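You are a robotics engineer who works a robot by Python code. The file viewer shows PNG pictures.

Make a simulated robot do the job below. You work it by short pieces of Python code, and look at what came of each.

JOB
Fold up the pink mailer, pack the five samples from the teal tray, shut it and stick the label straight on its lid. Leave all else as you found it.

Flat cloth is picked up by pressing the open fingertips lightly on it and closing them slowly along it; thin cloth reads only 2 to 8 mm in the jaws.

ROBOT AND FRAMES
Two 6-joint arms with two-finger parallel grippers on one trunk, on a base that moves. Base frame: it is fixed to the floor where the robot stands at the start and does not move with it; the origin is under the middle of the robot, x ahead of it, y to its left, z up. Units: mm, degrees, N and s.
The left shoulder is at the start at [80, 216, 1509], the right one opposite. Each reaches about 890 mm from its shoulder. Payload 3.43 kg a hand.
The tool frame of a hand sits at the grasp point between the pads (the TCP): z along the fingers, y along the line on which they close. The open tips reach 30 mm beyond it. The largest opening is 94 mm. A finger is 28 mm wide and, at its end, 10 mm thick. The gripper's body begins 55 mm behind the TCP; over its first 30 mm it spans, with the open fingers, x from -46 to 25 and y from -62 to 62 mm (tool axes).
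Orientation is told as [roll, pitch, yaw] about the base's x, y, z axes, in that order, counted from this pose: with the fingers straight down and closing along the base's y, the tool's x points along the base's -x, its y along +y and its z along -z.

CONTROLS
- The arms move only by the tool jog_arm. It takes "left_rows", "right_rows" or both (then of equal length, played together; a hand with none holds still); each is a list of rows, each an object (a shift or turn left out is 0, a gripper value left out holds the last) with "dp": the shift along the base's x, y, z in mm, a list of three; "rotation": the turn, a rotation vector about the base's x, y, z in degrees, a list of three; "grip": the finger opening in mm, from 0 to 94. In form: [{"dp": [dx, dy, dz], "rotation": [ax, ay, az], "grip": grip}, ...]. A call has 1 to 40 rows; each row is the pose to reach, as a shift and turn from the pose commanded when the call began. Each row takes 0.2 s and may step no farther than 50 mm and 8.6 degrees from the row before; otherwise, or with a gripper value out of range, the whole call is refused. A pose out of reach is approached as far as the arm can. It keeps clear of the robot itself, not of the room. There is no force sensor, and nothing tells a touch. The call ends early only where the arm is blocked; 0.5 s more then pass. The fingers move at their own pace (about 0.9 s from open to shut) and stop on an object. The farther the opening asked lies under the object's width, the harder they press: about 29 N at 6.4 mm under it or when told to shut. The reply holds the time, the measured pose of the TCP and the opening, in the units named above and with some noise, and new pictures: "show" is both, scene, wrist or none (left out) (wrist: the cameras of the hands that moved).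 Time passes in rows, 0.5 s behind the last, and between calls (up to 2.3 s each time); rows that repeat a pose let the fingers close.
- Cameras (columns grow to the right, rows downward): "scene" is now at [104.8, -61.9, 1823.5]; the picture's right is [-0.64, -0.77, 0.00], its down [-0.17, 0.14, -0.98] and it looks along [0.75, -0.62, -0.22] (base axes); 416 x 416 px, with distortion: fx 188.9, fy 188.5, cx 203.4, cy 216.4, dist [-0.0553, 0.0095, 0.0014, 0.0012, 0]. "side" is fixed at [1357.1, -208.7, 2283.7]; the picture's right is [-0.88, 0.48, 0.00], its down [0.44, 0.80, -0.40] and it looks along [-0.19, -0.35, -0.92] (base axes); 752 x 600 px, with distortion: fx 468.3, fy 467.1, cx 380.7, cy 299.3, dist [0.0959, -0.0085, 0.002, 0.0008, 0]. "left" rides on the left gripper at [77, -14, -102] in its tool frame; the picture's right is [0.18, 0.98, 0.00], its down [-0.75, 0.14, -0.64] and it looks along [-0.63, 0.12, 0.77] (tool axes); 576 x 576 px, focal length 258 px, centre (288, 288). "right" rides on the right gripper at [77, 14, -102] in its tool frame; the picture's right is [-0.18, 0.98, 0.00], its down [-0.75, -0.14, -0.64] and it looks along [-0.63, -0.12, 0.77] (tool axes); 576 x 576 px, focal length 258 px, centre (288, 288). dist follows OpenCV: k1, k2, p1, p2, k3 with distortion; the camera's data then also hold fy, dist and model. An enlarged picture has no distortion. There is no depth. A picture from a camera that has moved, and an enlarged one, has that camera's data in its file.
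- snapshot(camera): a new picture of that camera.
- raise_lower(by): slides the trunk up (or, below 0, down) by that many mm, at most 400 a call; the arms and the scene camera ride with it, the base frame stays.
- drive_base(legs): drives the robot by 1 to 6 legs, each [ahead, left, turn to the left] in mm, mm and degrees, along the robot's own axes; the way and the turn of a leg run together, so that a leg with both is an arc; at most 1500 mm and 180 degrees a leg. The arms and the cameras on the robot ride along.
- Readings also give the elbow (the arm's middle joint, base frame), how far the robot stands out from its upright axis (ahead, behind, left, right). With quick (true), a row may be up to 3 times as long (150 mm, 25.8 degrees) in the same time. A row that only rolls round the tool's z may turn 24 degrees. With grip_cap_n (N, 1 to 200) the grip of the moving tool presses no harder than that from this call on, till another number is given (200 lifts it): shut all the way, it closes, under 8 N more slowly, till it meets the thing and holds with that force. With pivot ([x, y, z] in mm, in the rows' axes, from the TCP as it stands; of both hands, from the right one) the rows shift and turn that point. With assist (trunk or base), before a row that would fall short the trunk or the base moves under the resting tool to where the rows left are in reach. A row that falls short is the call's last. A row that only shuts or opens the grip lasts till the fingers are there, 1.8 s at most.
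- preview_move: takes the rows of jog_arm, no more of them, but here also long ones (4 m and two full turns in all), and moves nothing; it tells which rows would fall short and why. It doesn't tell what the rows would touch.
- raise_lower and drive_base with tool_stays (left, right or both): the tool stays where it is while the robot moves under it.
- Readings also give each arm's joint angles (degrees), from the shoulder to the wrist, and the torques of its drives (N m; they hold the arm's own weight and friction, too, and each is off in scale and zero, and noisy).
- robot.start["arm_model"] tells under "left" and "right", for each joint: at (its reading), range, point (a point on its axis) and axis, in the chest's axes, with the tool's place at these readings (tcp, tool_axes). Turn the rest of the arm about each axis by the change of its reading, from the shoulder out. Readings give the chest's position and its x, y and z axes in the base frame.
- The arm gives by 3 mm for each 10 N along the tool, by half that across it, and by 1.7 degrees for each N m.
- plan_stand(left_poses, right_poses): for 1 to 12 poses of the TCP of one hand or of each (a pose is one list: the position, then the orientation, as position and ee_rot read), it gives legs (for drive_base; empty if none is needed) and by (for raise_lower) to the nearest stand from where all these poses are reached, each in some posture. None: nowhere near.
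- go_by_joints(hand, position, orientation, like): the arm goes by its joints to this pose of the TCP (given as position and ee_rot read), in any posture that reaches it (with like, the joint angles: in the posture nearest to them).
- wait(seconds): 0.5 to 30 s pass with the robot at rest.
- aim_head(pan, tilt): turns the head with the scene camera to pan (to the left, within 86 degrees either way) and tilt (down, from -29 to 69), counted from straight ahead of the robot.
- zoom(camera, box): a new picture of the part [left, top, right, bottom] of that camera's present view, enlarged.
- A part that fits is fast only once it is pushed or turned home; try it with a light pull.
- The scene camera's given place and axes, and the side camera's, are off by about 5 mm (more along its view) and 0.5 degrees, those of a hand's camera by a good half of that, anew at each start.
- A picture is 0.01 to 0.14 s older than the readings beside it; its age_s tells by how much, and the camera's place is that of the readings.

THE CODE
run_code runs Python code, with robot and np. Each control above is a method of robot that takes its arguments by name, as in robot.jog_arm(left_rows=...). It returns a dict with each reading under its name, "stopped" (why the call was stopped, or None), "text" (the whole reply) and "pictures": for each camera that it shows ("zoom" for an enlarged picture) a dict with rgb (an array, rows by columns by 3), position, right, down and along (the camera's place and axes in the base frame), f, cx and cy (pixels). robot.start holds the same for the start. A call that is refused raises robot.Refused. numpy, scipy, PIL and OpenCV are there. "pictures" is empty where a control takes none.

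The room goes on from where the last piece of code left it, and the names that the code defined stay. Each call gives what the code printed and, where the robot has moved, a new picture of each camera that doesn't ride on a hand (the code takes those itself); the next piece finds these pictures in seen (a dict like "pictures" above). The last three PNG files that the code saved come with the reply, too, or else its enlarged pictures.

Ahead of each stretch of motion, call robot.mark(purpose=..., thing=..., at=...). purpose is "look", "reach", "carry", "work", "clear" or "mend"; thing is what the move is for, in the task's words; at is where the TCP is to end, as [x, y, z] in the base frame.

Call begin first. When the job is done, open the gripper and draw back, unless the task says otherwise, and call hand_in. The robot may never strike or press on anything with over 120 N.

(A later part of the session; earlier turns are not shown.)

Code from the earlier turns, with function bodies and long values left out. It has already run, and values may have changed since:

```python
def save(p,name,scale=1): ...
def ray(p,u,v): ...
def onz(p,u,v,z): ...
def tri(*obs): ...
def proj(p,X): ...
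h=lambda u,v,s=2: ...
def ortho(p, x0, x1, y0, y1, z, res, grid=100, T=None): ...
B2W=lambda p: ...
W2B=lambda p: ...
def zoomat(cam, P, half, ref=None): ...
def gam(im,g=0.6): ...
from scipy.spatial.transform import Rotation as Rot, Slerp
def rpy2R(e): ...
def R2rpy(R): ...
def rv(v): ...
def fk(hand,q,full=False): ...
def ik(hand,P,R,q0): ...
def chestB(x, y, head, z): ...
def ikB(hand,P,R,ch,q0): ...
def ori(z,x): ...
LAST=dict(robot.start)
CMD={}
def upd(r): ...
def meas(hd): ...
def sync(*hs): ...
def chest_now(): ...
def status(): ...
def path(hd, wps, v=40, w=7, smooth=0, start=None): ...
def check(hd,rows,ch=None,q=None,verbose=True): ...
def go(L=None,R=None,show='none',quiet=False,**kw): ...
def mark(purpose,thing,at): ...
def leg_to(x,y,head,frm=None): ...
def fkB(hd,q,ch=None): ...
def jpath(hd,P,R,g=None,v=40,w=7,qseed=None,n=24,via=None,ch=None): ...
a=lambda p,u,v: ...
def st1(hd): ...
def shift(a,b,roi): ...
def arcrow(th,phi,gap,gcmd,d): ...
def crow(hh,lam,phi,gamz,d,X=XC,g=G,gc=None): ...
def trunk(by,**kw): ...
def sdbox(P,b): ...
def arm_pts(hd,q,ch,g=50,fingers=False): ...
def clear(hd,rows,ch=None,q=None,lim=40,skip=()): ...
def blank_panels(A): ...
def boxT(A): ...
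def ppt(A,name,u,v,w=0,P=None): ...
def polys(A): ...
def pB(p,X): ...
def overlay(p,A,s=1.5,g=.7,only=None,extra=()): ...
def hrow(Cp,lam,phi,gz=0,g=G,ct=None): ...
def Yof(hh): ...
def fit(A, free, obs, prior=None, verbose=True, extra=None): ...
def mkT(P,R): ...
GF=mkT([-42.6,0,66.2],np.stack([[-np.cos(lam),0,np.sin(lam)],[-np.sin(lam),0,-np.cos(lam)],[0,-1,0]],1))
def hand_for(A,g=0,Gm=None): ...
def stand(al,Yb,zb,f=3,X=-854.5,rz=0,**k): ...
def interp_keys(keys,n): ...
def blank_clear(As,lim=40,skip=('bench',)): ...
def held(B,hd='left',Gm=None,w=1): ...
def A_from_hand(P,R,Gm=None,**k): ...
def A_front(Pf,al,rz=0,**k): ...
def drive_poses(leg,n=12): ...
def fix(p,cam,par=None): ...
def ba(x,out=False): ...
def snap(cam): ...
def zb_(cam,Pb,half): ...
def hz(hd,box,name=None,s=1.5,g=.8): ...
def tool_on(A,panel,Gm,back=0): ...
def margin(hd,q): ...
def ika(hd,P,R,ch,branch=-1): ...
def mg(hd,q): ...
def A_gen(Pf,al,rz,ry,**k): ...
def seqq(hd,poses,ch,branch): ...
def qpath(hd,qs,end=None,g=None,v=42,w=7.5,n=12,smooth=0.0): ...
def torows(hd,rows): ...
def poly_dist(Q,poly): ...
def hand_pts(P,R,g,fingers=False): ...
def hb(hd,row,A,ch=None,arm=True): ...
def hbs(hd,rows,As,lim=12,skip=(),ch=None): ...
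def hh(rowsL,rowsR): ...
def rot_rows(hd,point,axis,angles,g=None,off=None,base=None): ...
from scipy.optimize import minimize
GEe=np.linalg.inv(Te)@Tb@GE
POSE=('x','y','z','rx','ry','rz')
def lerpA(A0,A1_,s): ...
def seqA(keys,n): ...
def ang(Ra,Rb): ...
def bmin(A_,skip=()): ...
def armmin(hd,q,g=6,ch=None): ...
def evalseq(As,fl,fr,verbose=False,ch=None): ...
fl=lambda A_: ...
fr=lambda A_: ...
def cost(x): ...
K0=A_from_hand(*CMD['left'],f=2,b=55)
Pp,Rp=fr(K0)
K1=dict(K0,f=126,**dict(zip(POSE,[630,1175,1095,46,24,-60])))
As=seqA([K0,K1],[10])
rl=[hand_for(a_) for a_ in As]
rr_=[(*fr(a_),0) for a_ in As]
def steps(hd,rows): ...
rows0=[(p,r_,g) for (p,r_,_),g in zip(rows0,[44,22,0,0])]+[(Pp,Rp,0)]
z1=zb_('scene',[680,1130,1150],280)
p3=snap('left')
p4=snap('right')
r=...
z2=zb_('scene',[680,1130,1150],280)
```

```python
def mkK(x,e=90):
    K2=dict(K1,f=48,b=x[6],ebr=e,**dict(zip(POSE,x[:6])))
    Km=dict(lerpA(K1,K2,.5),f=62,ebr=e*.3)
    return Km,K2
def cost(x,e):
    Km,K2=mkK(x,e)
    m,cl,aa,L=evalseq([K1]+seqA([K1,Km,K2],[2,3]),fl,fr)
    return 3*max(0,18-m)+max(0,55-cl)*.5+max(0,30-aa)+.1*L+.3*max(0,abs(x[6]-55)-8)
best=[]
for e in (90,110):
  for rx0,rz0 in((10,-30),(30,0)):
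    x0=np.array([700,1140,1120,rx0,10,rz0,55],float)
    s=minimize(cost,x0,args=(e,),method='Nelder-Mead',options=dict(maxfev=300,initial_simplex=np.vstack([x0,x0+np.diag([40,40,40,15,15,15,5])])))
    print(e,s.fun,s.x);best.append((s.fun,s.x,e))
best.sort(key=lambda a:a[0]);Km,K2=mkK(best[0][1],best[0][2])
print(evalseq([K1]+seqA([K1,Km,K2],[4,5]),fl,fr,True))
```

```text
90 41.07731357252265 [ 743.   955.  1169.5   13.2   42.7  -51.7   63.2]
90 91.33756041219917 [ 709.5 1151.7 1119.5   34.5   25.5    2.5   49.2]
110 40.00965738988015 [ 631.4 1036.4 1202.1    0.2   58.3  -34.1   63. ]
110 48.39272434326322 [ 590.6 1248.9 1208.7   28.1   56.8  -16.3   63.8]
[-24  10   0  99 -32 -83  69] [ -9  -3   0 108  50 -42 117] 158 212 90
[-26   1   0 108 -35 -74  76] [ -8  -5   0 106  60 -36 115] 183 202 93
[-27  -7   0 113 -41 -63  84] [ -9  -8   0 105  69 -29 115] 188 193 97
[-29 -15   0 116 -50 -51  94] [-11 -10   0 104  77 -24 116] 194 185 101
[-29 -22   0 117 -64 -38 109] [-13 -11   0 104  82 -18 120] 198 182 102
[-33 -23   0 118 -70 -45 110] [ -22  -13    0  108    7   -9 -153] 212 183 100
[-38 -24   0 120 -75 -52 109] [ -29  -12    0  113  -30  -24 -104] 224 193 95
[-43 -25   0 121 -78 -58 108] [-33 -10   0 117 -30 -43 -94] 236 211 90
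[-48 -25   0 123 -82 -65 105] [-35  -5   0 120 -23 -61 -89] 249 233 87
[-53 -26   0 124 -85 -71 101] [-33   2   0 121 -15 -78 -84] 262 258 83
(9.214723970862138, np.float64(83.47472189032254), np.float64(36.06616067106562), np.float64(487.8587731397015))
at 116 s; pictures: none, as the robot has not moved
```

```python
def A_from_tool(P,R,panel,Gm,**k):
    T=mkT(P,R)@np.linalg.inv(Gm)@np.linalg.inv(blank_panels(k)[panel][0])
    e=Rot.from_matrix(T[:3,:3]).as_euler('yxz',degrees=True)
    return dict(k,x=T[0,3],y=T[1,3],z=T[2,3],ry=e[0],rx=e[1],rz=e[2])
ch=chest_now()
qr0,_=ikB('right',*CMD['right'],ch,LAST['right_joint angles']); ql0,_=ikB('left',*CMD['left'],ch,LAST['left_joint angles'])
def full(x): return np.array([x[0],x[1],0,x[2],x[3],x[4],x[5]],float)
def traj(x,E,n):
    out=[]
    for t in np.linspace(0,1,n+1)[1:]:
        q=qr0+(full(x)-qr0)*t; P,R=fkB('right',q,ch)
        k=dict(f=np.interp(t,[0,.6,1],[126,58,48]),ebr=np.interp(t,[0,.15,1],[0,0,E]),b=55+(x[6]-55)*t)
        out.append((q,A_from_tool(P,R,'ebr',GEe,**k)))
    return out
def cost(x,E,verbose=False,n=5):
    m=99;cl=999;aa=999;L=0;prev=ql0
    for q,A_ in traj(x,E,n):
        l=hand_for(A_);ql=ika('left',l[0],l[1],ch)
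        if ql is None: return 1e3
        m=min(m,mg('left',ql),mg('right',q))
        c1,Al,ra=armmin('left',ql,6,ch);c2,Ar,rb=armmin('right',q,6,ch); cl=min(cl,c1,c2,bmin(A_))
        aa=min(aa,(np.linalg.norm(Al[:,None]-Ar[None],axis=2)-ra[:,None]-rb[None]).min())
        L+=np.abs(ql-prev).max();prev=ql
        if verbose: print(np.round(ql).astype(int),np.round(q).astype(int),round(c1),round(c2),round(bmin(A_)),{k:round(v) for k,v in A_.items()})
    L+=np.abs(full(x)-qr0).max()
    dev=abs(A_['rx'])+abs(A_['ry'])+abs(A_['rz']+35)
    if verbose: print(m,cl,aa,L)
    return 3*max(0,15-m)+max(0,55-cl)*.5+max(0,30-aa)+.1*L+.3*max(0,abs(x[6]-55)-8)+.05*dev+.05*max(0,1020-A_['y'])
best=[]
for E in (80,):
  for x0 in([-20,0,110,10,-50,140,55],[-15,-5,110,60,-30,100,55],[-20,5,105,-10,-60,150,55]):
    x0=np.array(x0,float)
    s=minimize(cost,x0,args=(E,),method='Nelder-Mead',options=dict(maxfev=350,initial_simplex=np.vstack([x0,x0+np.diag([8,8,-8,15,-12,-15,5])])))
    print(E,s.fun,s.x);best.append((s.fun,s.x,E))
best.sort(key=lambda a:a[0]);cost(best[0][1],best[0][2],True,8)
```

```text
80 53.384274570664786 [-19.2   7.3 113.8   5.7 -20.4 157.   57.3]
80 1000.0 [-15.  -5. 110.  60. -30. 100.  55.]
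80 51.4082316703543 [-21.9  18.1  98.    4.2 -15.  157.   61.3]
[-18   5   0 103 -22 -66  65] [-10   0   0 106  45 -39 122] 163 218 81 {'f': 112, 'ebr': 0, 'b': 56, 'x': 633, 'y': 1206, 'z': 1109, 'ry': 25, 'rx': 46, 'rz': -64}
[-15   1   0 103 -18 -49  74] [-12   3   0 105  39 -35 127] 152 227 75 {'f': 98, 'ebr': 9, 'b': 57, 'x': 628, 'y': 1218, 'z': 1120, 'ry': 25, 'rx': 50, 'rz': -58}
[-16  -2   0  99 -30 -30  98] [-14   5   0 104  33 -32 132] 136 226 78 {'f': 84, 'ebr': 21, 'b': 57, 'x': 622, 'y': 1223, 'z': 1132, 'ry': 23, 'rx': 54, 'rz': -49}
[-20  -2   0  90 -81 -22 160] [-15   8   0 103  27 -29 137] 116 230 64 {'f': 69, 'ebr': 33, 'b': 58, 'x': 618, 'y': 1226, 'z': 1148, 'ry': 19, 'rx': 59, 'rz': -38}
[ -25    4    0   77 -117  -38 -156] [-17  10   0 102  22 -25 142] 93 239 56 {'f': 57, 'ebr': 45, 'b': 59, 'x': 615, 'y': 1226, 'z': 1165, 'ry': 13, 'rx': 63, 'rz': -24}
[ -29   11    0   69 -115  -53 -152] [-19  13   0 100  16 -22 147] 87 253 54 {'f': 54, 'ebr': 56, 'b': 60, 'x': 613, 'y': 1226, 'z': 1184, 'ry': 2, 'rx': 67, 'rz': -6}
[ -33   20    0   58 -113  -67 -146] [-20  16   0  99  10 -18 152] 91 271 56 {'f': 51, 'ebr': 68, 'b': 61, 'x': 612, 'y': 1224, 'z': 1204, 'ry': -14, 'rx': 69, 'rz': 17}
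[ -35   32    0   41 -111  -81 -138] [-22  18   0  98   4 -15 157] 111 291 60 {'f': 48, 'ebr': 80, 'b': 61, 'x': 613, 'y': 1222, 'z': 1226, 'ry': -35, 'rx': 69, 'rz': 45}
12.04851717023405 54.13139867010301 30.030092440434473 528.1189185470829
at 116 s; pictures: none, as the robot has not moved
```

```python
def inbox(A_,P,R): T=boxT(A_); return T[:3,:3]@np.array(P,float)+T[:3,3],T[:3,:3]@R
def tipat(A_,tip,z,x,off=(0,0,30)):
    """TCP pose such that the tool point 'off' is at box point tip, tool axes given in box axes"""
    R=ori(z,x); return inbox(A_,np.array(tip,float)-R@np.array(off,float),R)
def tobox(A_,P): T=boxT(A_); return T[:3,:3].T@(np.array(P)-T[:3,3])
def testposes(K2):
    out=[tipat(K2,(110,35,55),(-.75,.07,-.66),(-.43,.71,.57)),
         tipat(K2,(158,-114,16),(-1,.1,0),(0,0,1)),tipat(K2,(80,-75,52),(-1,.1,0),(0,0,1)),
         tipat(K2,(175,-50,-20),(-1,0,.27),(0,0,1)),tipat(K2,(80,-45,45),(-1,0,0),(0,0,1))]
    return out
def cost(x,E,verbose=False,n=4):
    K2=dict(K1,f=48,b=52,ebr=E,**dict(zip(POSE,x)))
    As=seqA([K1,K2],[n])
    m,cl,aa,L=evalseq([K1]+As,fl,fr,verbose)
    for P,R in testposes(K2):
        q=ika('right',P,R,ch)
        if q is None: return 1e3
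        m=min(m,mg('right',q)); cl=min(cl,armmin('right',q,6,ch)[0])
        if verbose: print('  push',np.round(q))
    if verbose: print(m,cl,aa,L)
    return 3*max(0,22-m)+max(0,70-cl)*.5+max(0,30-aa)+.1*L+.03*abs(x[5]+30)+.05*max(0,1080-x[1])
best=[]
for E in (15,30):
  for x0 in([720,1130,1130,15,0,-40],[680,1160,1100,25,10,-55]):
    x0=np.array(x0,float)
    s=minimize(cost,x0,args=(E,),method='Nelder-Mead',options=dict(maxfev=250,initial_simplex=np.vstack([x0,x0+np.diag([40,40,40,12,12,12])])))
    print(E,s.fun,s.x);best.append((s.fun,s.x,E))
best.sort(key=lambda a:a[0]);cost(best[0][1],best[0][2],True,8)
```

```text
15 27.402662878104877 [ 695.2 1091.2 1093.2   26.8    9.4  -30.1]
15 50.186295571425646 [ 707.2 1098.  1123.    36.4    3.8  -47.9]
30 24.0327280977983 [ 711.9 1144.  1089.8   31.4   -2.2  -21.7]
30 26.265233432278574 [ 694.1 1095.9 1097.2   30.7    8.3  -29.7]
[-24  10   0  99 -32 -83  69] [ -9  -3   0 108  50 -42 117] 158 212 90
[-24   6   0 104 -28 -79  73] [ -7  -2   0 109  48 -46 122] 173 214 93
[-25   3   0 107 -25 -74  79] [ -5   0   0 110  46 -51 127] 181 217 88
[-26  -1   0 109 -24 -68  85] [ -4   1   0 111  43 -55 132] 176 221 83
[-27  -4   0 111 -26 -61  93] [ -2   3   0 111  41 -59 137] 171 225 80
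[-30  -7   0 111 -30 -55 104] [ -1   5   0 111  39 -64 141] 166 230 78
[-33  -9   0 109 -37 -49 118] [  0   7   0 111  37 -68 144] 161 235 77
[-37 -10   0 106 -49 -45 135] [  0   9   0 111  36 -72 148] 156 240 75
[-42  -9   0 102 -64 -45 154] [  1  12   0 110  34 -77 151] 150 245 71
  push [ -5.   4.   0. 119.  29. -73. 154.]
  push [ 13. -10.   0.  88.  94. -76.  46.]
  push [ -1.  -6.   0.  93.  93. -61.  55.]
  push [ 18.  14.   0.  53.  99. -97.  36.]
  push [  2.   1.   0.  90.  88. -69.  60.]
18.129486516332122 71.11393544513429 36.06616067106562 122.04073183747211
at 116 s; pictures: none, as the robot has not moved
```

```python
K2=dict(K1,f=48,b=52,ebr=30,**dict(zip(POSE,[703,1120,1095,30,3,-27])))
cost([K2[k] for k in POSE],30,True,3)
As=seqA([K1,K2],[9])
rl=[hand_for(a_) for a_ in As]; rr_=[(*fr(a_),0) for a_ in As]
clear('left',rl); clear('right',rr_); hbs('left',rl,As,10); hbs('right',rr_,As,10); hh(rl,rr_); blank_clear(As)
steps('left',rl);steps('right',rr_)
```

```text
[-24  10   0  99 -32 -83  69] [ -9  -3   0 108  50 -42 117] 158 212 90
[-25  -1   0 110 -26 -70  82] [ -5  -2   0 111  45 -51 131] 181 220 90
[-31 -11   0 113 -33 -52 105] [ -1   1   0 114  40 -61 143] 174 231 91
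[-42 -14   0 107 -64 -43 149] [  1   5   0 115  36 -72 154] 166 243 97
  push [ -6.  -3.   0. 123.  29. -67. 157.]
  push [  9. -15.   0.  88. 102. -71.  41.]
  push [ -5. -11.   0.  95. 101. -55.  49.]
  push [ 16.   8.   0.  56. 105. -95.  33.]
  push [ -0.  -4.   0.  93.  94. -64.  57.]
14.569043934595527 74.19033332877342 36.06616067106562 117.73102192788284
left n 9 ikerr 0.0 jump 17 min [-42. -14.   0. 104. -64. -80.  73.] max [-24.   6.   0. 113. -26. -43. 149.] end [-42. -14.   0. 107. -64. -43. 149.]
  clearances {}
right n 9 ikerr 0.0 jump 5 min [ -7.  -2.   0. 109.  36. -72. 122.] max [  1.   5.   0. 115.  49. -45. 154.] end [  1.   5.   0. 115.  36. -72. 154.]
  clearances {}
   left to blank {('base', 'fing'): (7.2, 0), ('front', 'fing'): (1.7, 0)}
   right to blank {('back', 'fing'): (9.9, 8), ('ebr', 'fing'): (1.7, 0)}
   arm to arm (46.1, 0)
  blank clearances {}
  steps left 14.4 6.8
  steps right 10.4 3.4
at 116 s; pictures: none, as the robot has not moved
```

```python
mark('work','pink mailer: ease the front wall back, start folding the back-right ear',rr_[-1][0])
r=go(L=rl,R=rr_)
A=dict(K2)
z1=zb_('scene',[720,1120,1130],280); save(overlay(z1,A,2),'a.png',1)
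p3=snap('left'); save(overlay(p3,A,1.5),'b.png',1)
p4=snap('right'); save(overlay(p4,A,1.5),'c.png',1)
```

```text
t 118.8 chest [ 747.2  525.1 1507.3] head 0.04
left P [ 713.   999.9 1069.9] err [-1.7  2.2 -0.3] rerr [ 0.1 -0.1  0.3] z [0.02, 0.96, -0.27] x [0.99, -0.07, -0.16] gap 7.0 q [-42.0, -14.0, 0.0, 107.0, -64.0, -44.0, 150.0] tq [-0.35, 4.49, 0.25, 7.95, -0.49, 0.72, -0.16]
right P [ 859.3 1099.7 1170.6] err [ 1.7 -0.1  0. ] rerr [ 0.1 -0.  -0.1] z [-0.54, 0.66, -0.52] x [-0.2, 0.5, 0.84] gap 6.5 q [1.0, 5.0, 0.0, 115.0, 36.0, -73.0, 153.0] tq [-0.48, 13.07, 0.47, 10.94, 0.74, 1.43, 0.08]
at 119 s; pictures: scene, side, a.png, b.png, c.png
```

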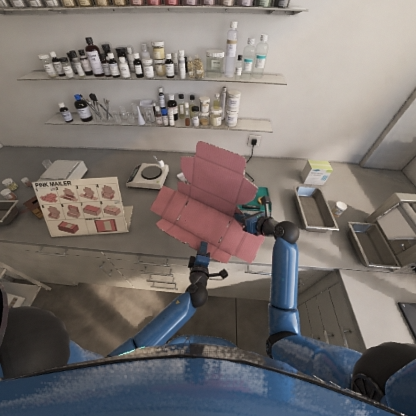

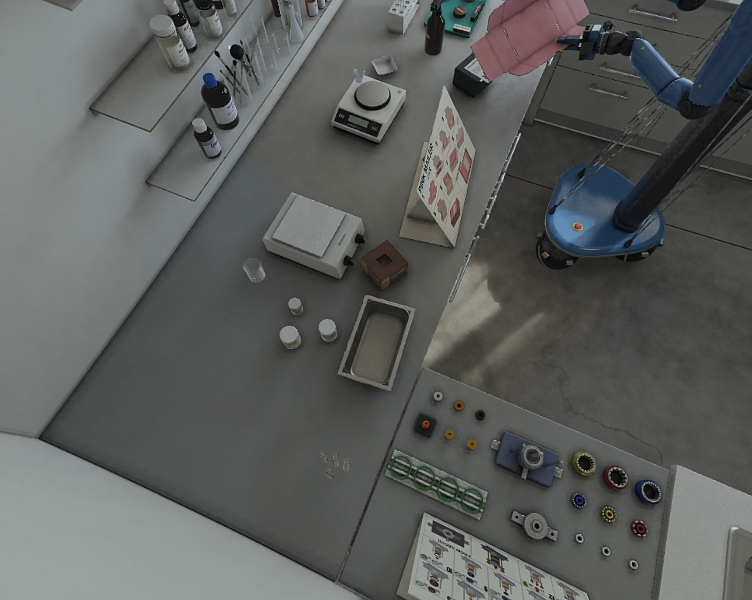

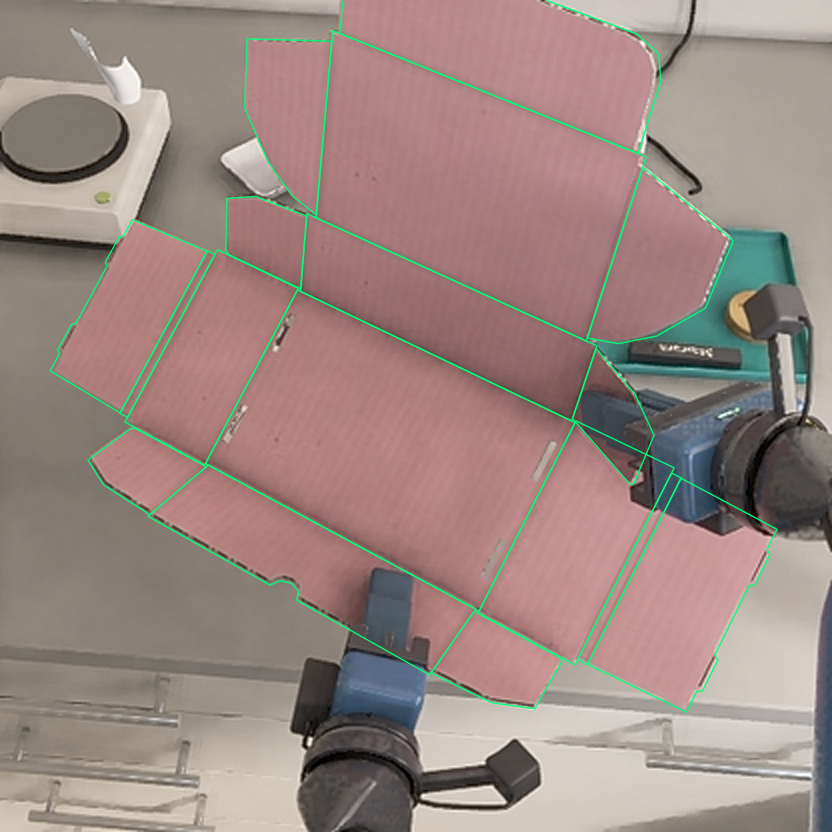

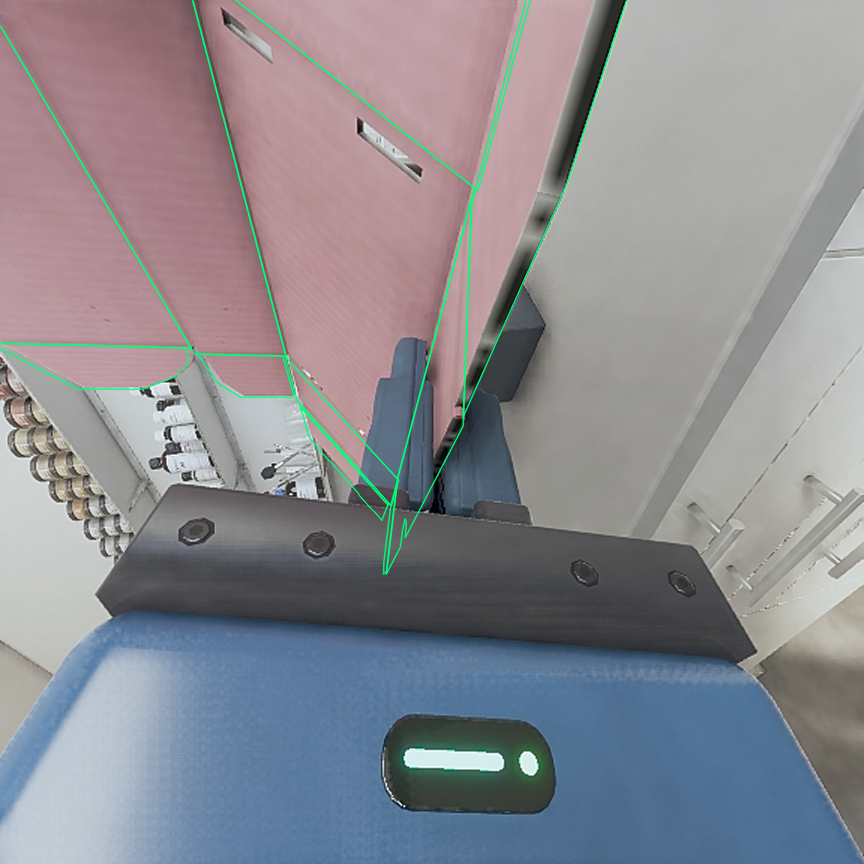

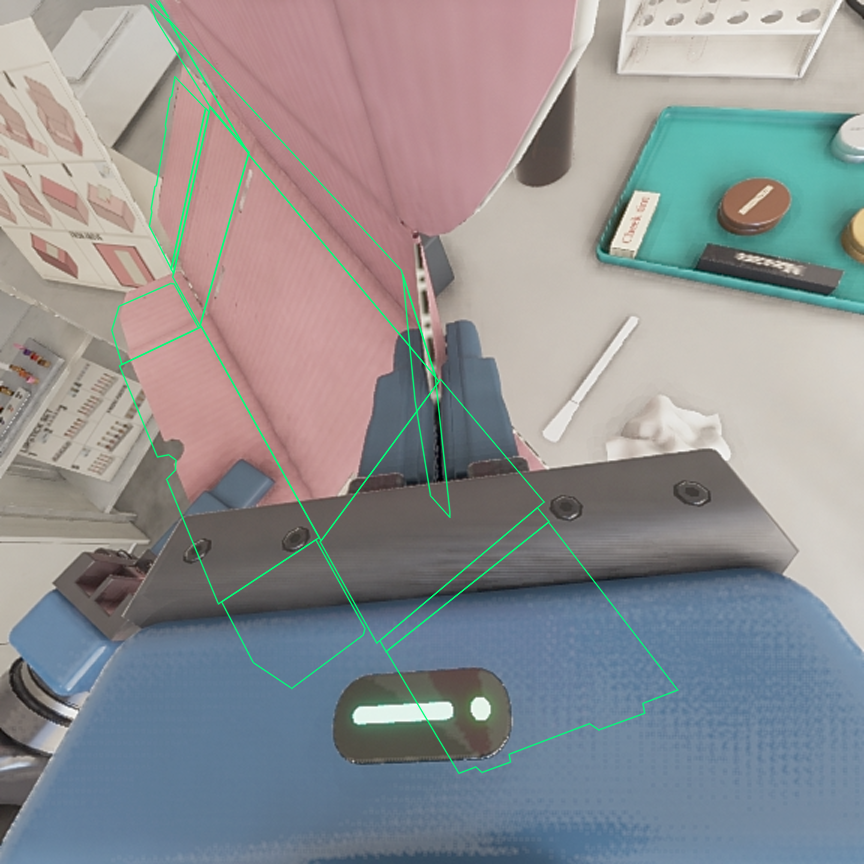

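```python
def panelT(A_,panel): return boxT(A_)@blank_panels(A_)[panel][0]
Tw=panelT(A,'back'); Rh=CMD['right'][1]
def earpose(r_,v,e,dw,G):
    c=Tw@[110+r_*np.cos(np.radians(e)),v,r_*np.sin(np.radians(e))+dw,1]
    return (c[:3]-Rh@[14,max(G,6)/2,30],Rh,G)
print(earpose(7,41,30,0,0)[0],CMD['right'][0])
keys=[(8,41,30,0,16),(20,39,30,0,40),(40,37,34,4,44),(44,36,48,16,44),(44,36,64,22,44),(44,36,80,16,44),(44,36,96,6,44),(44,36,112,0,44)]
rows=[earpose(*k) for k in keys]
As=[dict(A,ebr=k[2]) for k in keys]
hbs('right',rows,As,12); clear('right',rows); steps('right',rows); hh([(*CMD['left'],0)],rows)
mark('work','pink mailer: fold the back-right ear in',rows[-1][0])
r=go(R=rows)
z1=zb_('scene',[780,1120,1130],200); save(overlay(z1,As[-1],2),'a.png',1)
p3=snap('left'); save(overlay(p3,As[-1],1.5),'b.png',1)
p4=snap('right'); save(overlay(p4,As[-1],1.5),'c.png',1)
```

```text
[ 855.1 1098.2 1170.9] [ 857.6 1099.8 1170.6]
   right to blank {('back', 'fing'): (9.7, 0), ('ebr', 'fing'): (-4.3, 4)}
right n 8 ikerr 0.0 jump 4 min [ -8.  -5.   0. 117.  28. -73. 154.] max [  1.   4.   0. 128.  35. -70. 162.] end [ -8.   0.   0. 122.  28. -70. 162.]
  clearances {}
  steps right 23.5 0.0
   arm to arm (78.8, 7)
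t 120.8 chest [ 747.1  525.8 1507.3] head 0.04
left P [ 712.8  998.5 1069.6] err [-2.   0.7 -0.6] rerr [-0.2 -0.5  1.1] z [0.01, 0.96, -0.27] x [0.99, -0.06, -0.15] gap 7.4 q [-42.0, -14.0, 0.0, 107.0, -64.0, -45.0, 150.0] tq [-1.27, 3.72, 0.56, 8.31, -0.69, 1.53, -0.82]
right P [ 803.6 1063.5 1175.2] err [0.5 0.3 0.4] rerr [ 0.1  0.2 -0.6] z [-0.54, 0.66, -0.52] x [-0.19, 0.5, 0.84] gap 44.0 q [-9.0, 0.0, 0.0, 122.0, 28.0, -69.0, 162.0] tq [-1.39, 11.39, 0.69, 10.61, 1.01, 1.4, -0.02]
at 121 s; pictures: scene, side, a.png, b.png, c.png
```

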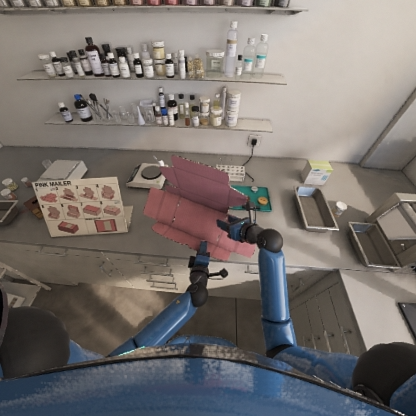

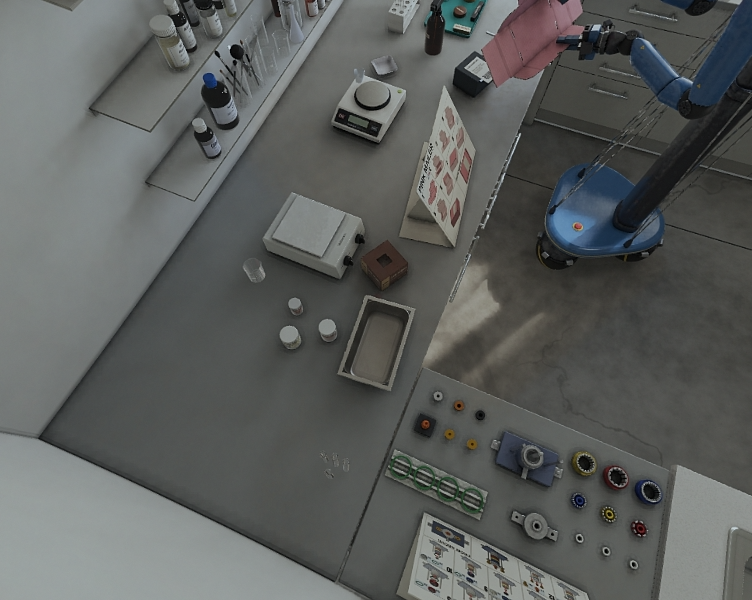

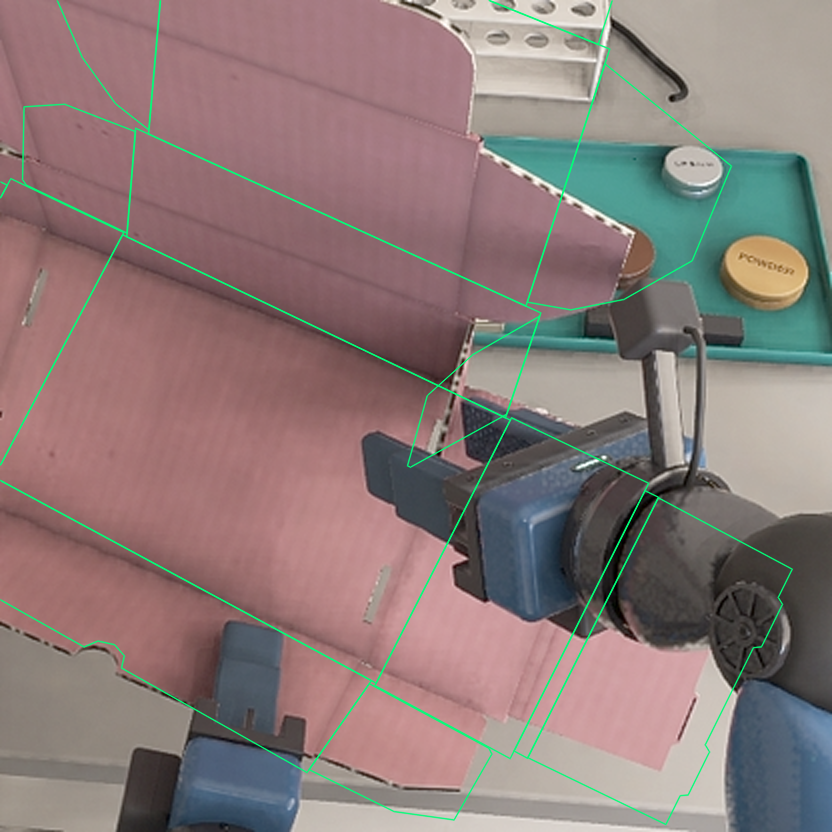

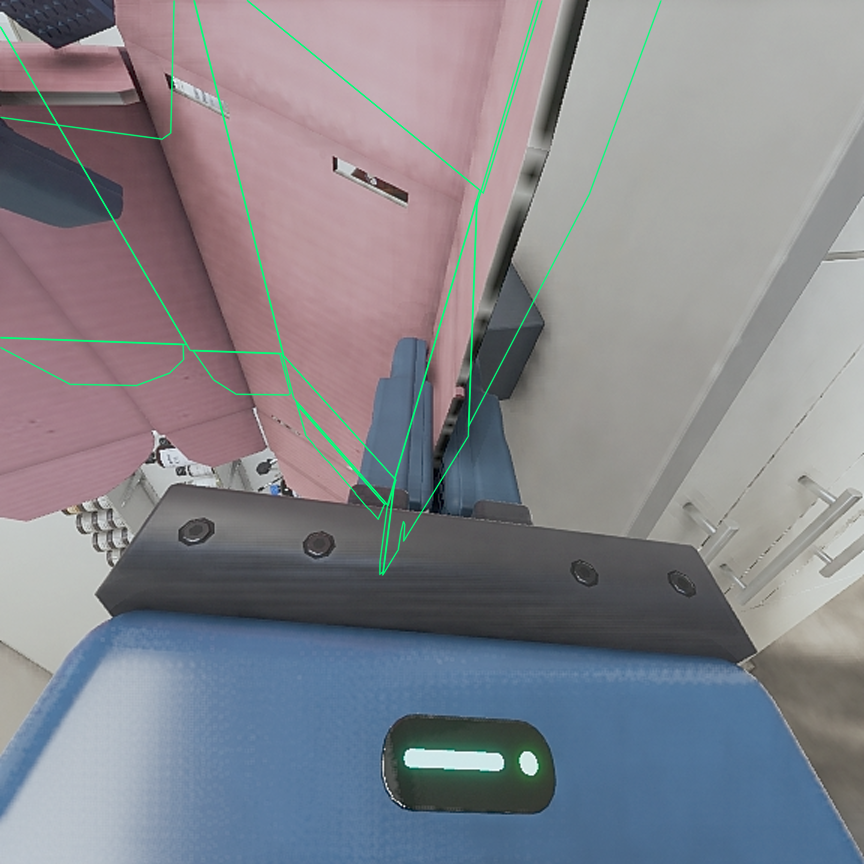

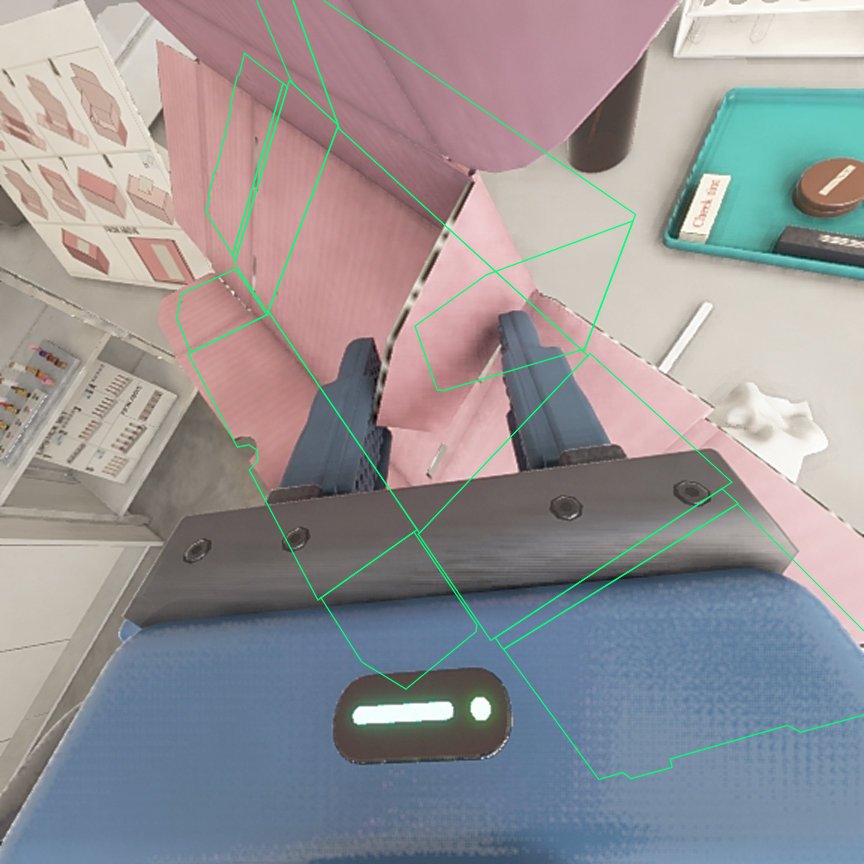

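```python
z1=zb_('scene',[700,1120,1130],300); save(z1,'a.png',2.4)
sd=snap('side'); save(gam(p3,.7),'b.png',1.5)
zs=zb_('side',[600,1150,1080],220); save(gam(zs,.7),'c.png',2)
```

```text
at 121 s; pictures: a.png, b.png, c.png
```

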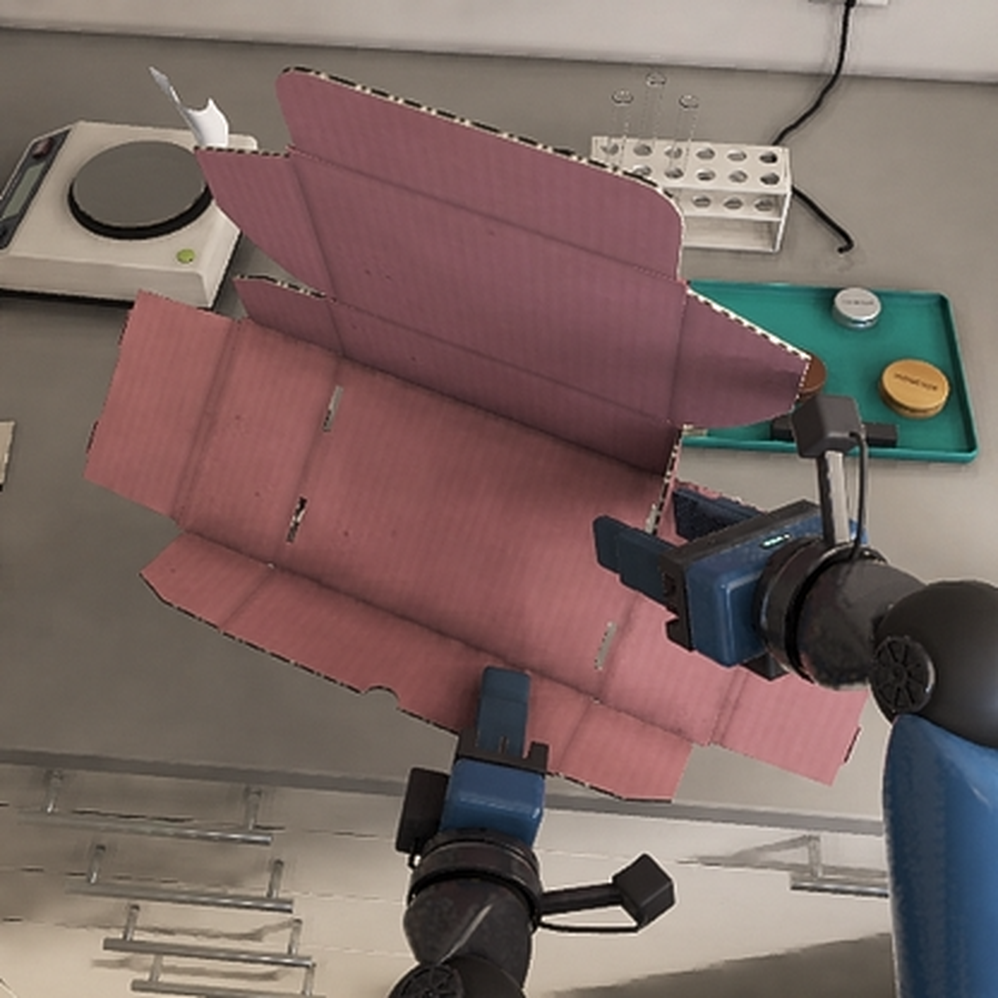

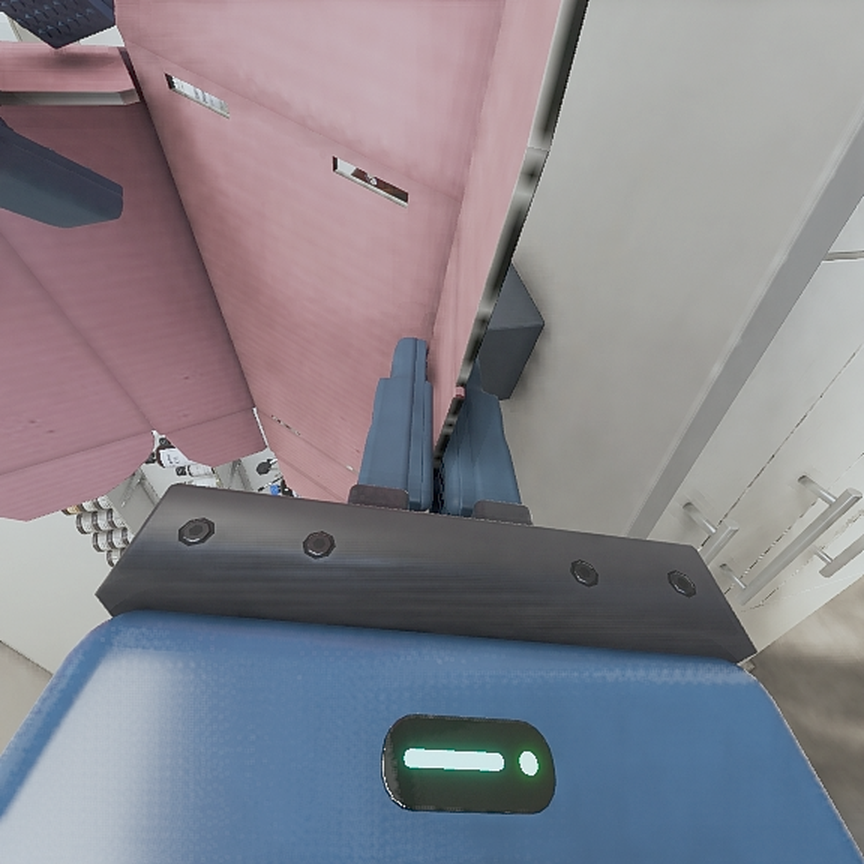

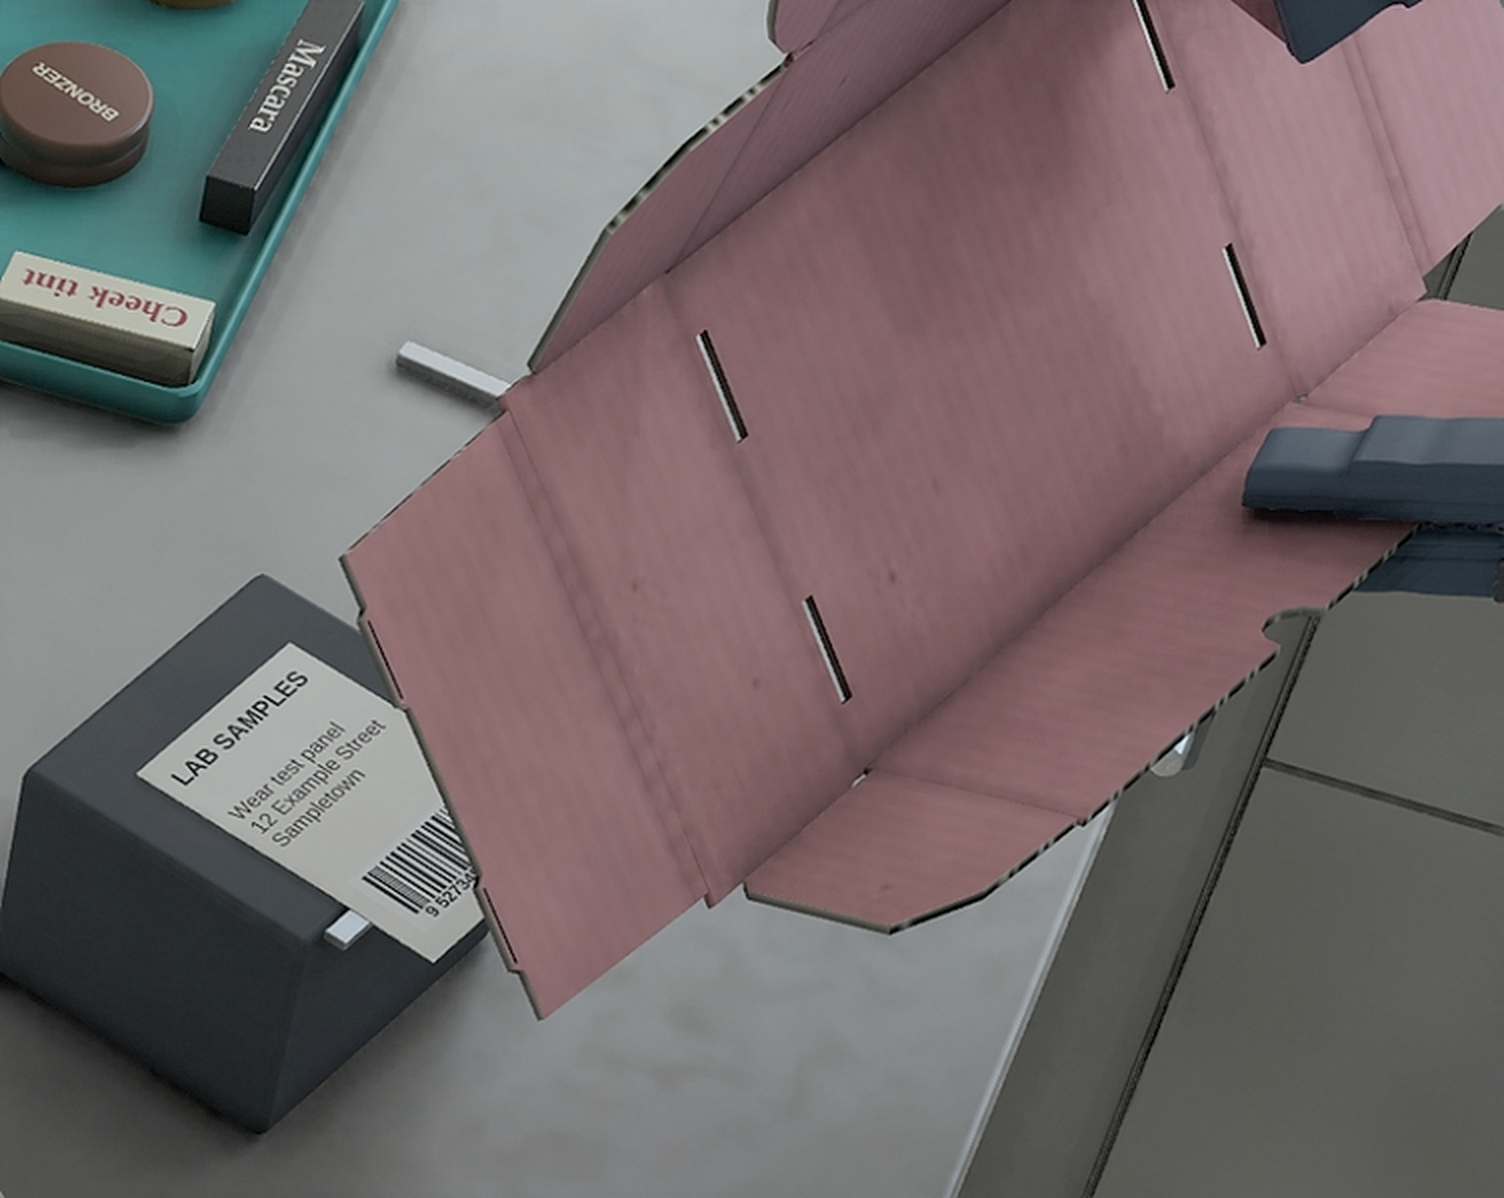

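```python
obs=[(z1,2.4,138,292,'il',65.7,68.3),(z1,2.4,83,479,'il',-65.7,68.3),(z1,2.4,833,786,'ir',65.7,68.3),
(z1,2.4,291,153,'lid',-102.5,140),(z1,2.4,685,282,'lid',102.5,140),(z1,2.4,681,428,'back',110,70.6),(z1,2.4,331,298,'back',-110,70.6),(z1,2.4,343,356,'base',-112.6,71.7),(z1,2.4,809,357,'dr',-111.5,61.3),(z1,2.4,196,148,'dl',111.5,61.3),
(z1,2.4,273,567,'base',-111,-72),(z1,2.4,597,701,'base',111,-72),(z1,2.4,220,634,'front',110,70.6),(z1,2.4,552,774,'front',-110,70.6),
(zs,2,342,558,'il',65.7,68.3),(zs,2,541,1021,'il',-65.7,68.3),(zs,2,862,776,'base',-111,-72),(zs,2,1302,399,'base',111,-72),(zs,2,1083,822,'front',110,70.6),(zs,2,667,272,'base',-111,72),(zs,2,790,62,'back',-110,70.6),(zs,2,1424,293,'sr',73,72.2),
(p3,1.5,138,100,'ebr',-2.5,65.5),(p4,1.5,378,427,'ebr',-52.5,66.5)]
A2=fit(dict(A,ebr=90,f=60,b=60),['x','y','z','rx','ry','rz','f','b','lid','ebr','sr','sl'],obs[:-1])
Gn=np.linalg.inv(mkT(*meas('left')))@panelT(A2,'front'); print(Gn,GF)
print(Rot.from_matrix(Gn[:3,:3]@GF[:3,:3].T).as_rotvec(degrees=True), np.linalg.inv(Gn)[:3,3],np.linalg.inv(GF)[:3,3])
save(overlay(z1,A2,2.4),'a.png',1); save(overlay(p3,A2,1.5),'b.png',1); save(overlay(p4,A2,1.5),'c.png',1)
hbs('right',[(*meas('right'),44)],A2,20)
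```

```text
{'x': 684.1, 'y': 1111.7, 'z': 1107.6, 'rx': 43.6, 'ry': 3.5, 'rz': -21.6, 'f': 61.5, 'b': 61.0, 'lid': 0.1, 'ebr': 84.0, 'sr': -2.3, 'sl': 0.3} res [1.9 0.9 0.2 3.1 1.1 0.8 2.5 0.5 0.9 1.  2.5 1.6 1.6 1.6 0.7 1.3 0.7 1.9
 0.8 1.4 0.5 0.  0.1]
[[ -1.   -0.3  -0.  -49.2]
 [  0.   -0.   -1.    1.1]
 [  0.3  -1.    0.   64.9]
 [  0.    0.    0.    1. ]] [[ -0.9  -0.4   0.  -42.6]
 [  0.    0.   -1.    0. ]
 [  0.4  -0.9   0.   66.2]
 [  0.    0.    0.    1. ]]
[-0.5 -5.1 -1. ] [-65.9  47.9  -0.3] [-64.3  45.4  -0. ]
   right to blank {('base', 'fing'): (18.8, 0), ('back', 'fing'): (14.5, 0), ('ebr', 'fing'): (1.0, 0), ('dr', 'cam'): (3.7, 0), ('sr', 'fing'): (14.3, 0)}
at 121 s; pictures: a.png, b.png, c.png
```

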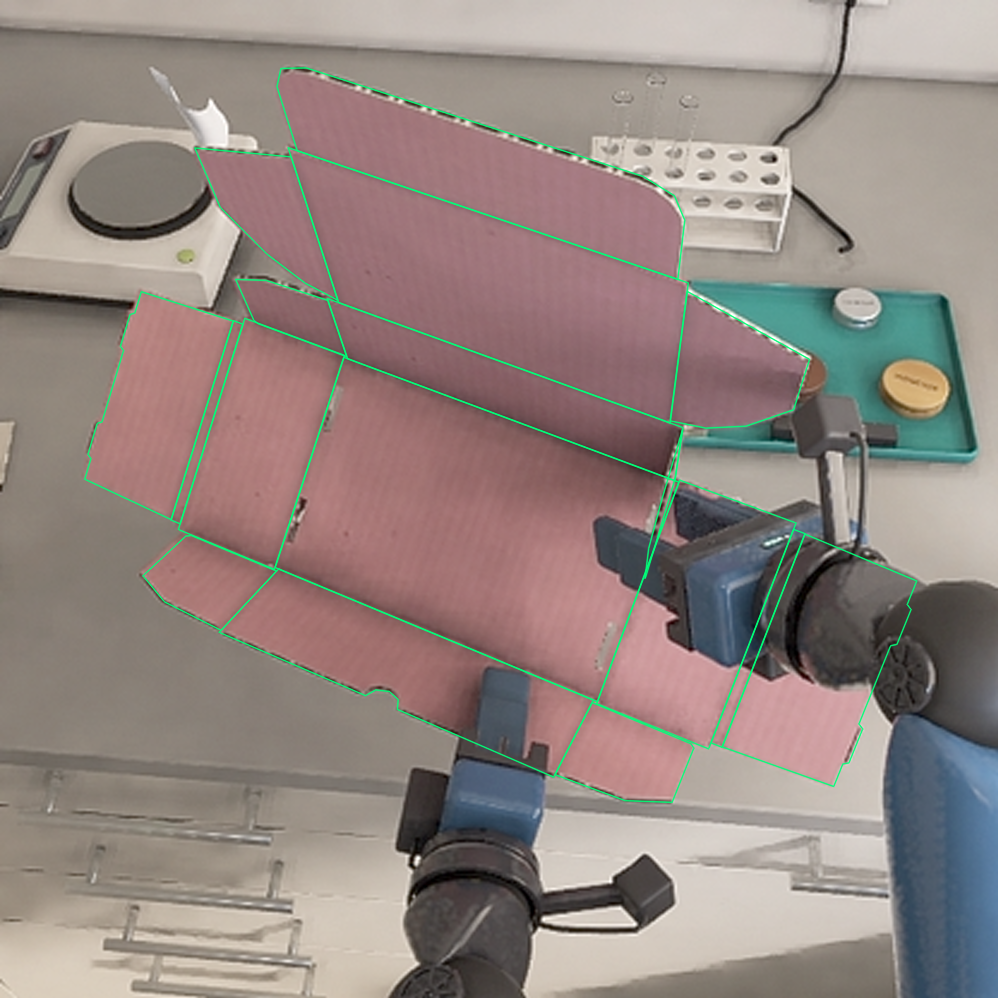

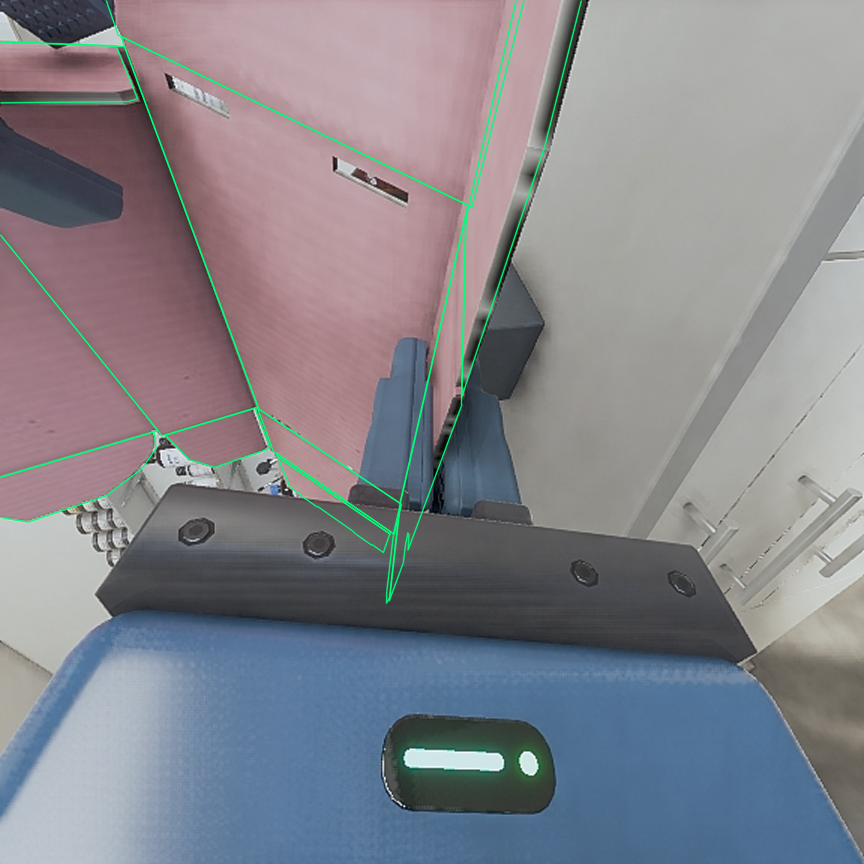

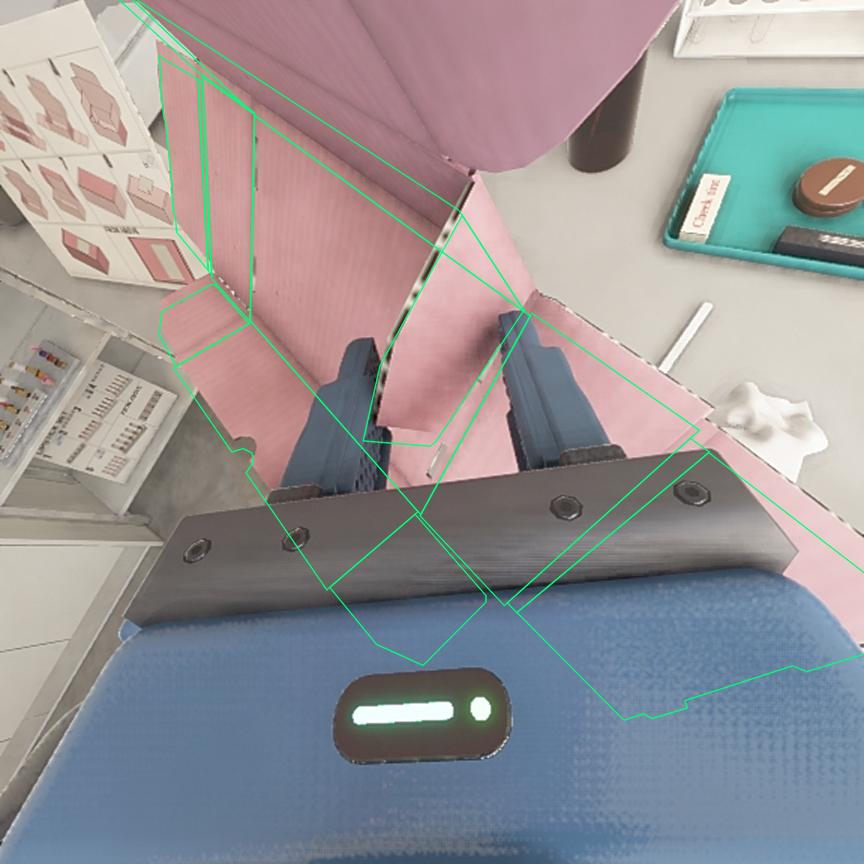

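```python
GF0=GF.copy()
def mkGF(u,v,lam):
    G0=np.linalg.inv(GF0); G=G0.copy(); G[:3,:3]=rv([0,0,lam])@G0[:3,:3]; G[:3,3]=[u,v,0]; return np.linalg.inv(G)
for s_ in(5.1,-5.1): print(s_,Rot.from_matrix(mkGF(-65.9,47.9,s_)[:3,:3]@Gn[:3,:3].T).as_rotvec(degrees=True))
GF=min((mkGF(-65.9,47.9,s_) for s_ in(5.1,-5.1)),key=lambda G:ang(G[:3,:3],Gn[:3,:3]))
A=A_from_hand(CMD['left'][0]+[-1.5,1,-.5],CMD['left'][1],f=47,b=52,ebr=34); print({k:round(v,1) for k,v in A.items()})
def hdir(psi,th,sgn=1):
    psi,th=np.radians([psi,th]); return np.array([-sgn*np.cos(psi)*np.cos(th),np.sin(psi)*np.cos(th),np.sin(th)])
def wallpt(A_,panel,u,v,w): return tobox(A_,(panelT(A_,panel)@[u,v,w,1])[:3])
Ze=hdir(25,-22);Xe=(0,0.15,1)
def tipsupport(Rb,n,g=5):
    """how far the closed fingertips reach along box direction n from the tip centre"""
    t=Rb.T@n; pts=np.array([(x,y,z) for x in(-11,11) for y in(-(g/2+7),g/2+7) for z in(-3,-20)]); return (pts@t).max()+3
def fe(r_,e,v=36,gap=0):
    Rb=ori(Ze,Xe); Tf=blank_panels(A)['front'][0]; e_=np.radians(e)
    rad=Tf[:3,:3]@[-np.cos(e_),0,np.sin(e_)]; n=Tf[:3,:3]@[np.sin(e_),0,np.cos(e_)]
    c=(Tf@[-110,v,0,1])[:3]+rad*r_-n*(1+gap+tipsupport(Rb,n))
    return (*tipat(A,c,Ze,Xe),0)
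P0,R0_=CMD['right']; tip0=tobox(A,P0+30*R0_[:,2]); print('tip now',tip0, boxT(A)[:3,:3].T@R0_)
Tb_=boxT(A)[:3,:3]
w1=(P0+Tb_@[45,2,12],R0_,56)
Rm_=rv(Rot.from_matrix(inbox(A,[0,0,0],ori(Ze,Xe))[1]@R0_.T).as_rotvec(degrees=True)*.45)@R0_
w2=(inbox(A,[200,-15,75],np.eye(3))[0]-30*Rm_[:,2],Rm_,25)
w3=(*tipat(A,[205,-100,32],Ze,Xe),0)
w4=fe(85,0,gap=8)
wps=[w1,w2,w3,w4,fe(46,0,gap=6)]
rows1=path('right',wps,v=40,w=8,smooth=.35)
es=[12,30,50,70,90,110,128,141]
rows2=[fe(46,e) for e in es]
hbs('right',rows1[:2],A2,12);hbs('right',rows1[2:],A,14);hbs('right',rows2,[dict(A,efr=e) for e in es],14); hbs('left',[(*CMD['left'],0)]*len(es),[dict(A,efr=e) for e in es],14)
clear('right',rows1+rows2); steps('right',rows1+rows2); hh([(*CMD['left'],0)],rows1+rows2)
```

```text
5.1 [ 0.5 10.2  1. ]
-5.1 [0.5 0.  1. ]
{'f': 47, 'b': 52, 'ebr': 34, 'x': np.float64(691.3), 'y': np.float64(1122.6), 'z': np.float64(1095.0), 'ry': np.float64(4.8), 'rx': np.float64(29.2), 'rz': np.float64(-23.0)}
tip now [98.5 32.  64. ] [[-0.4  0.6 -0.7]
 [ 0.7  0.7  0.1]
 [ 0.5 -0.5 -0.7]]
   right to blank {('ebr', 'fing'): (-1.7, 0)}
   right to blank {('efr', 'fing'): (4.1, 5)}
   right to blank {('efr', 'fing'): (0.7, 5)}
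   left to blank {('front', 'fing'): (1.3, 7), ('efr', 'fing'): (0.8, 7)}
right n 16 ikerr 0.0 jump 23 min [-20. -28.   0. 102.  32. -73.  55.] max [  9.  -3.   0. 128. 104. -19. 158.] end [-20. -19.   0. 110.  74. -19.  89.]
  clearances {}
  steps right 37.5 7.5
   arm to arm (-37.1, 13)
at 121 s; pictures: none, as the robot has not moved
```

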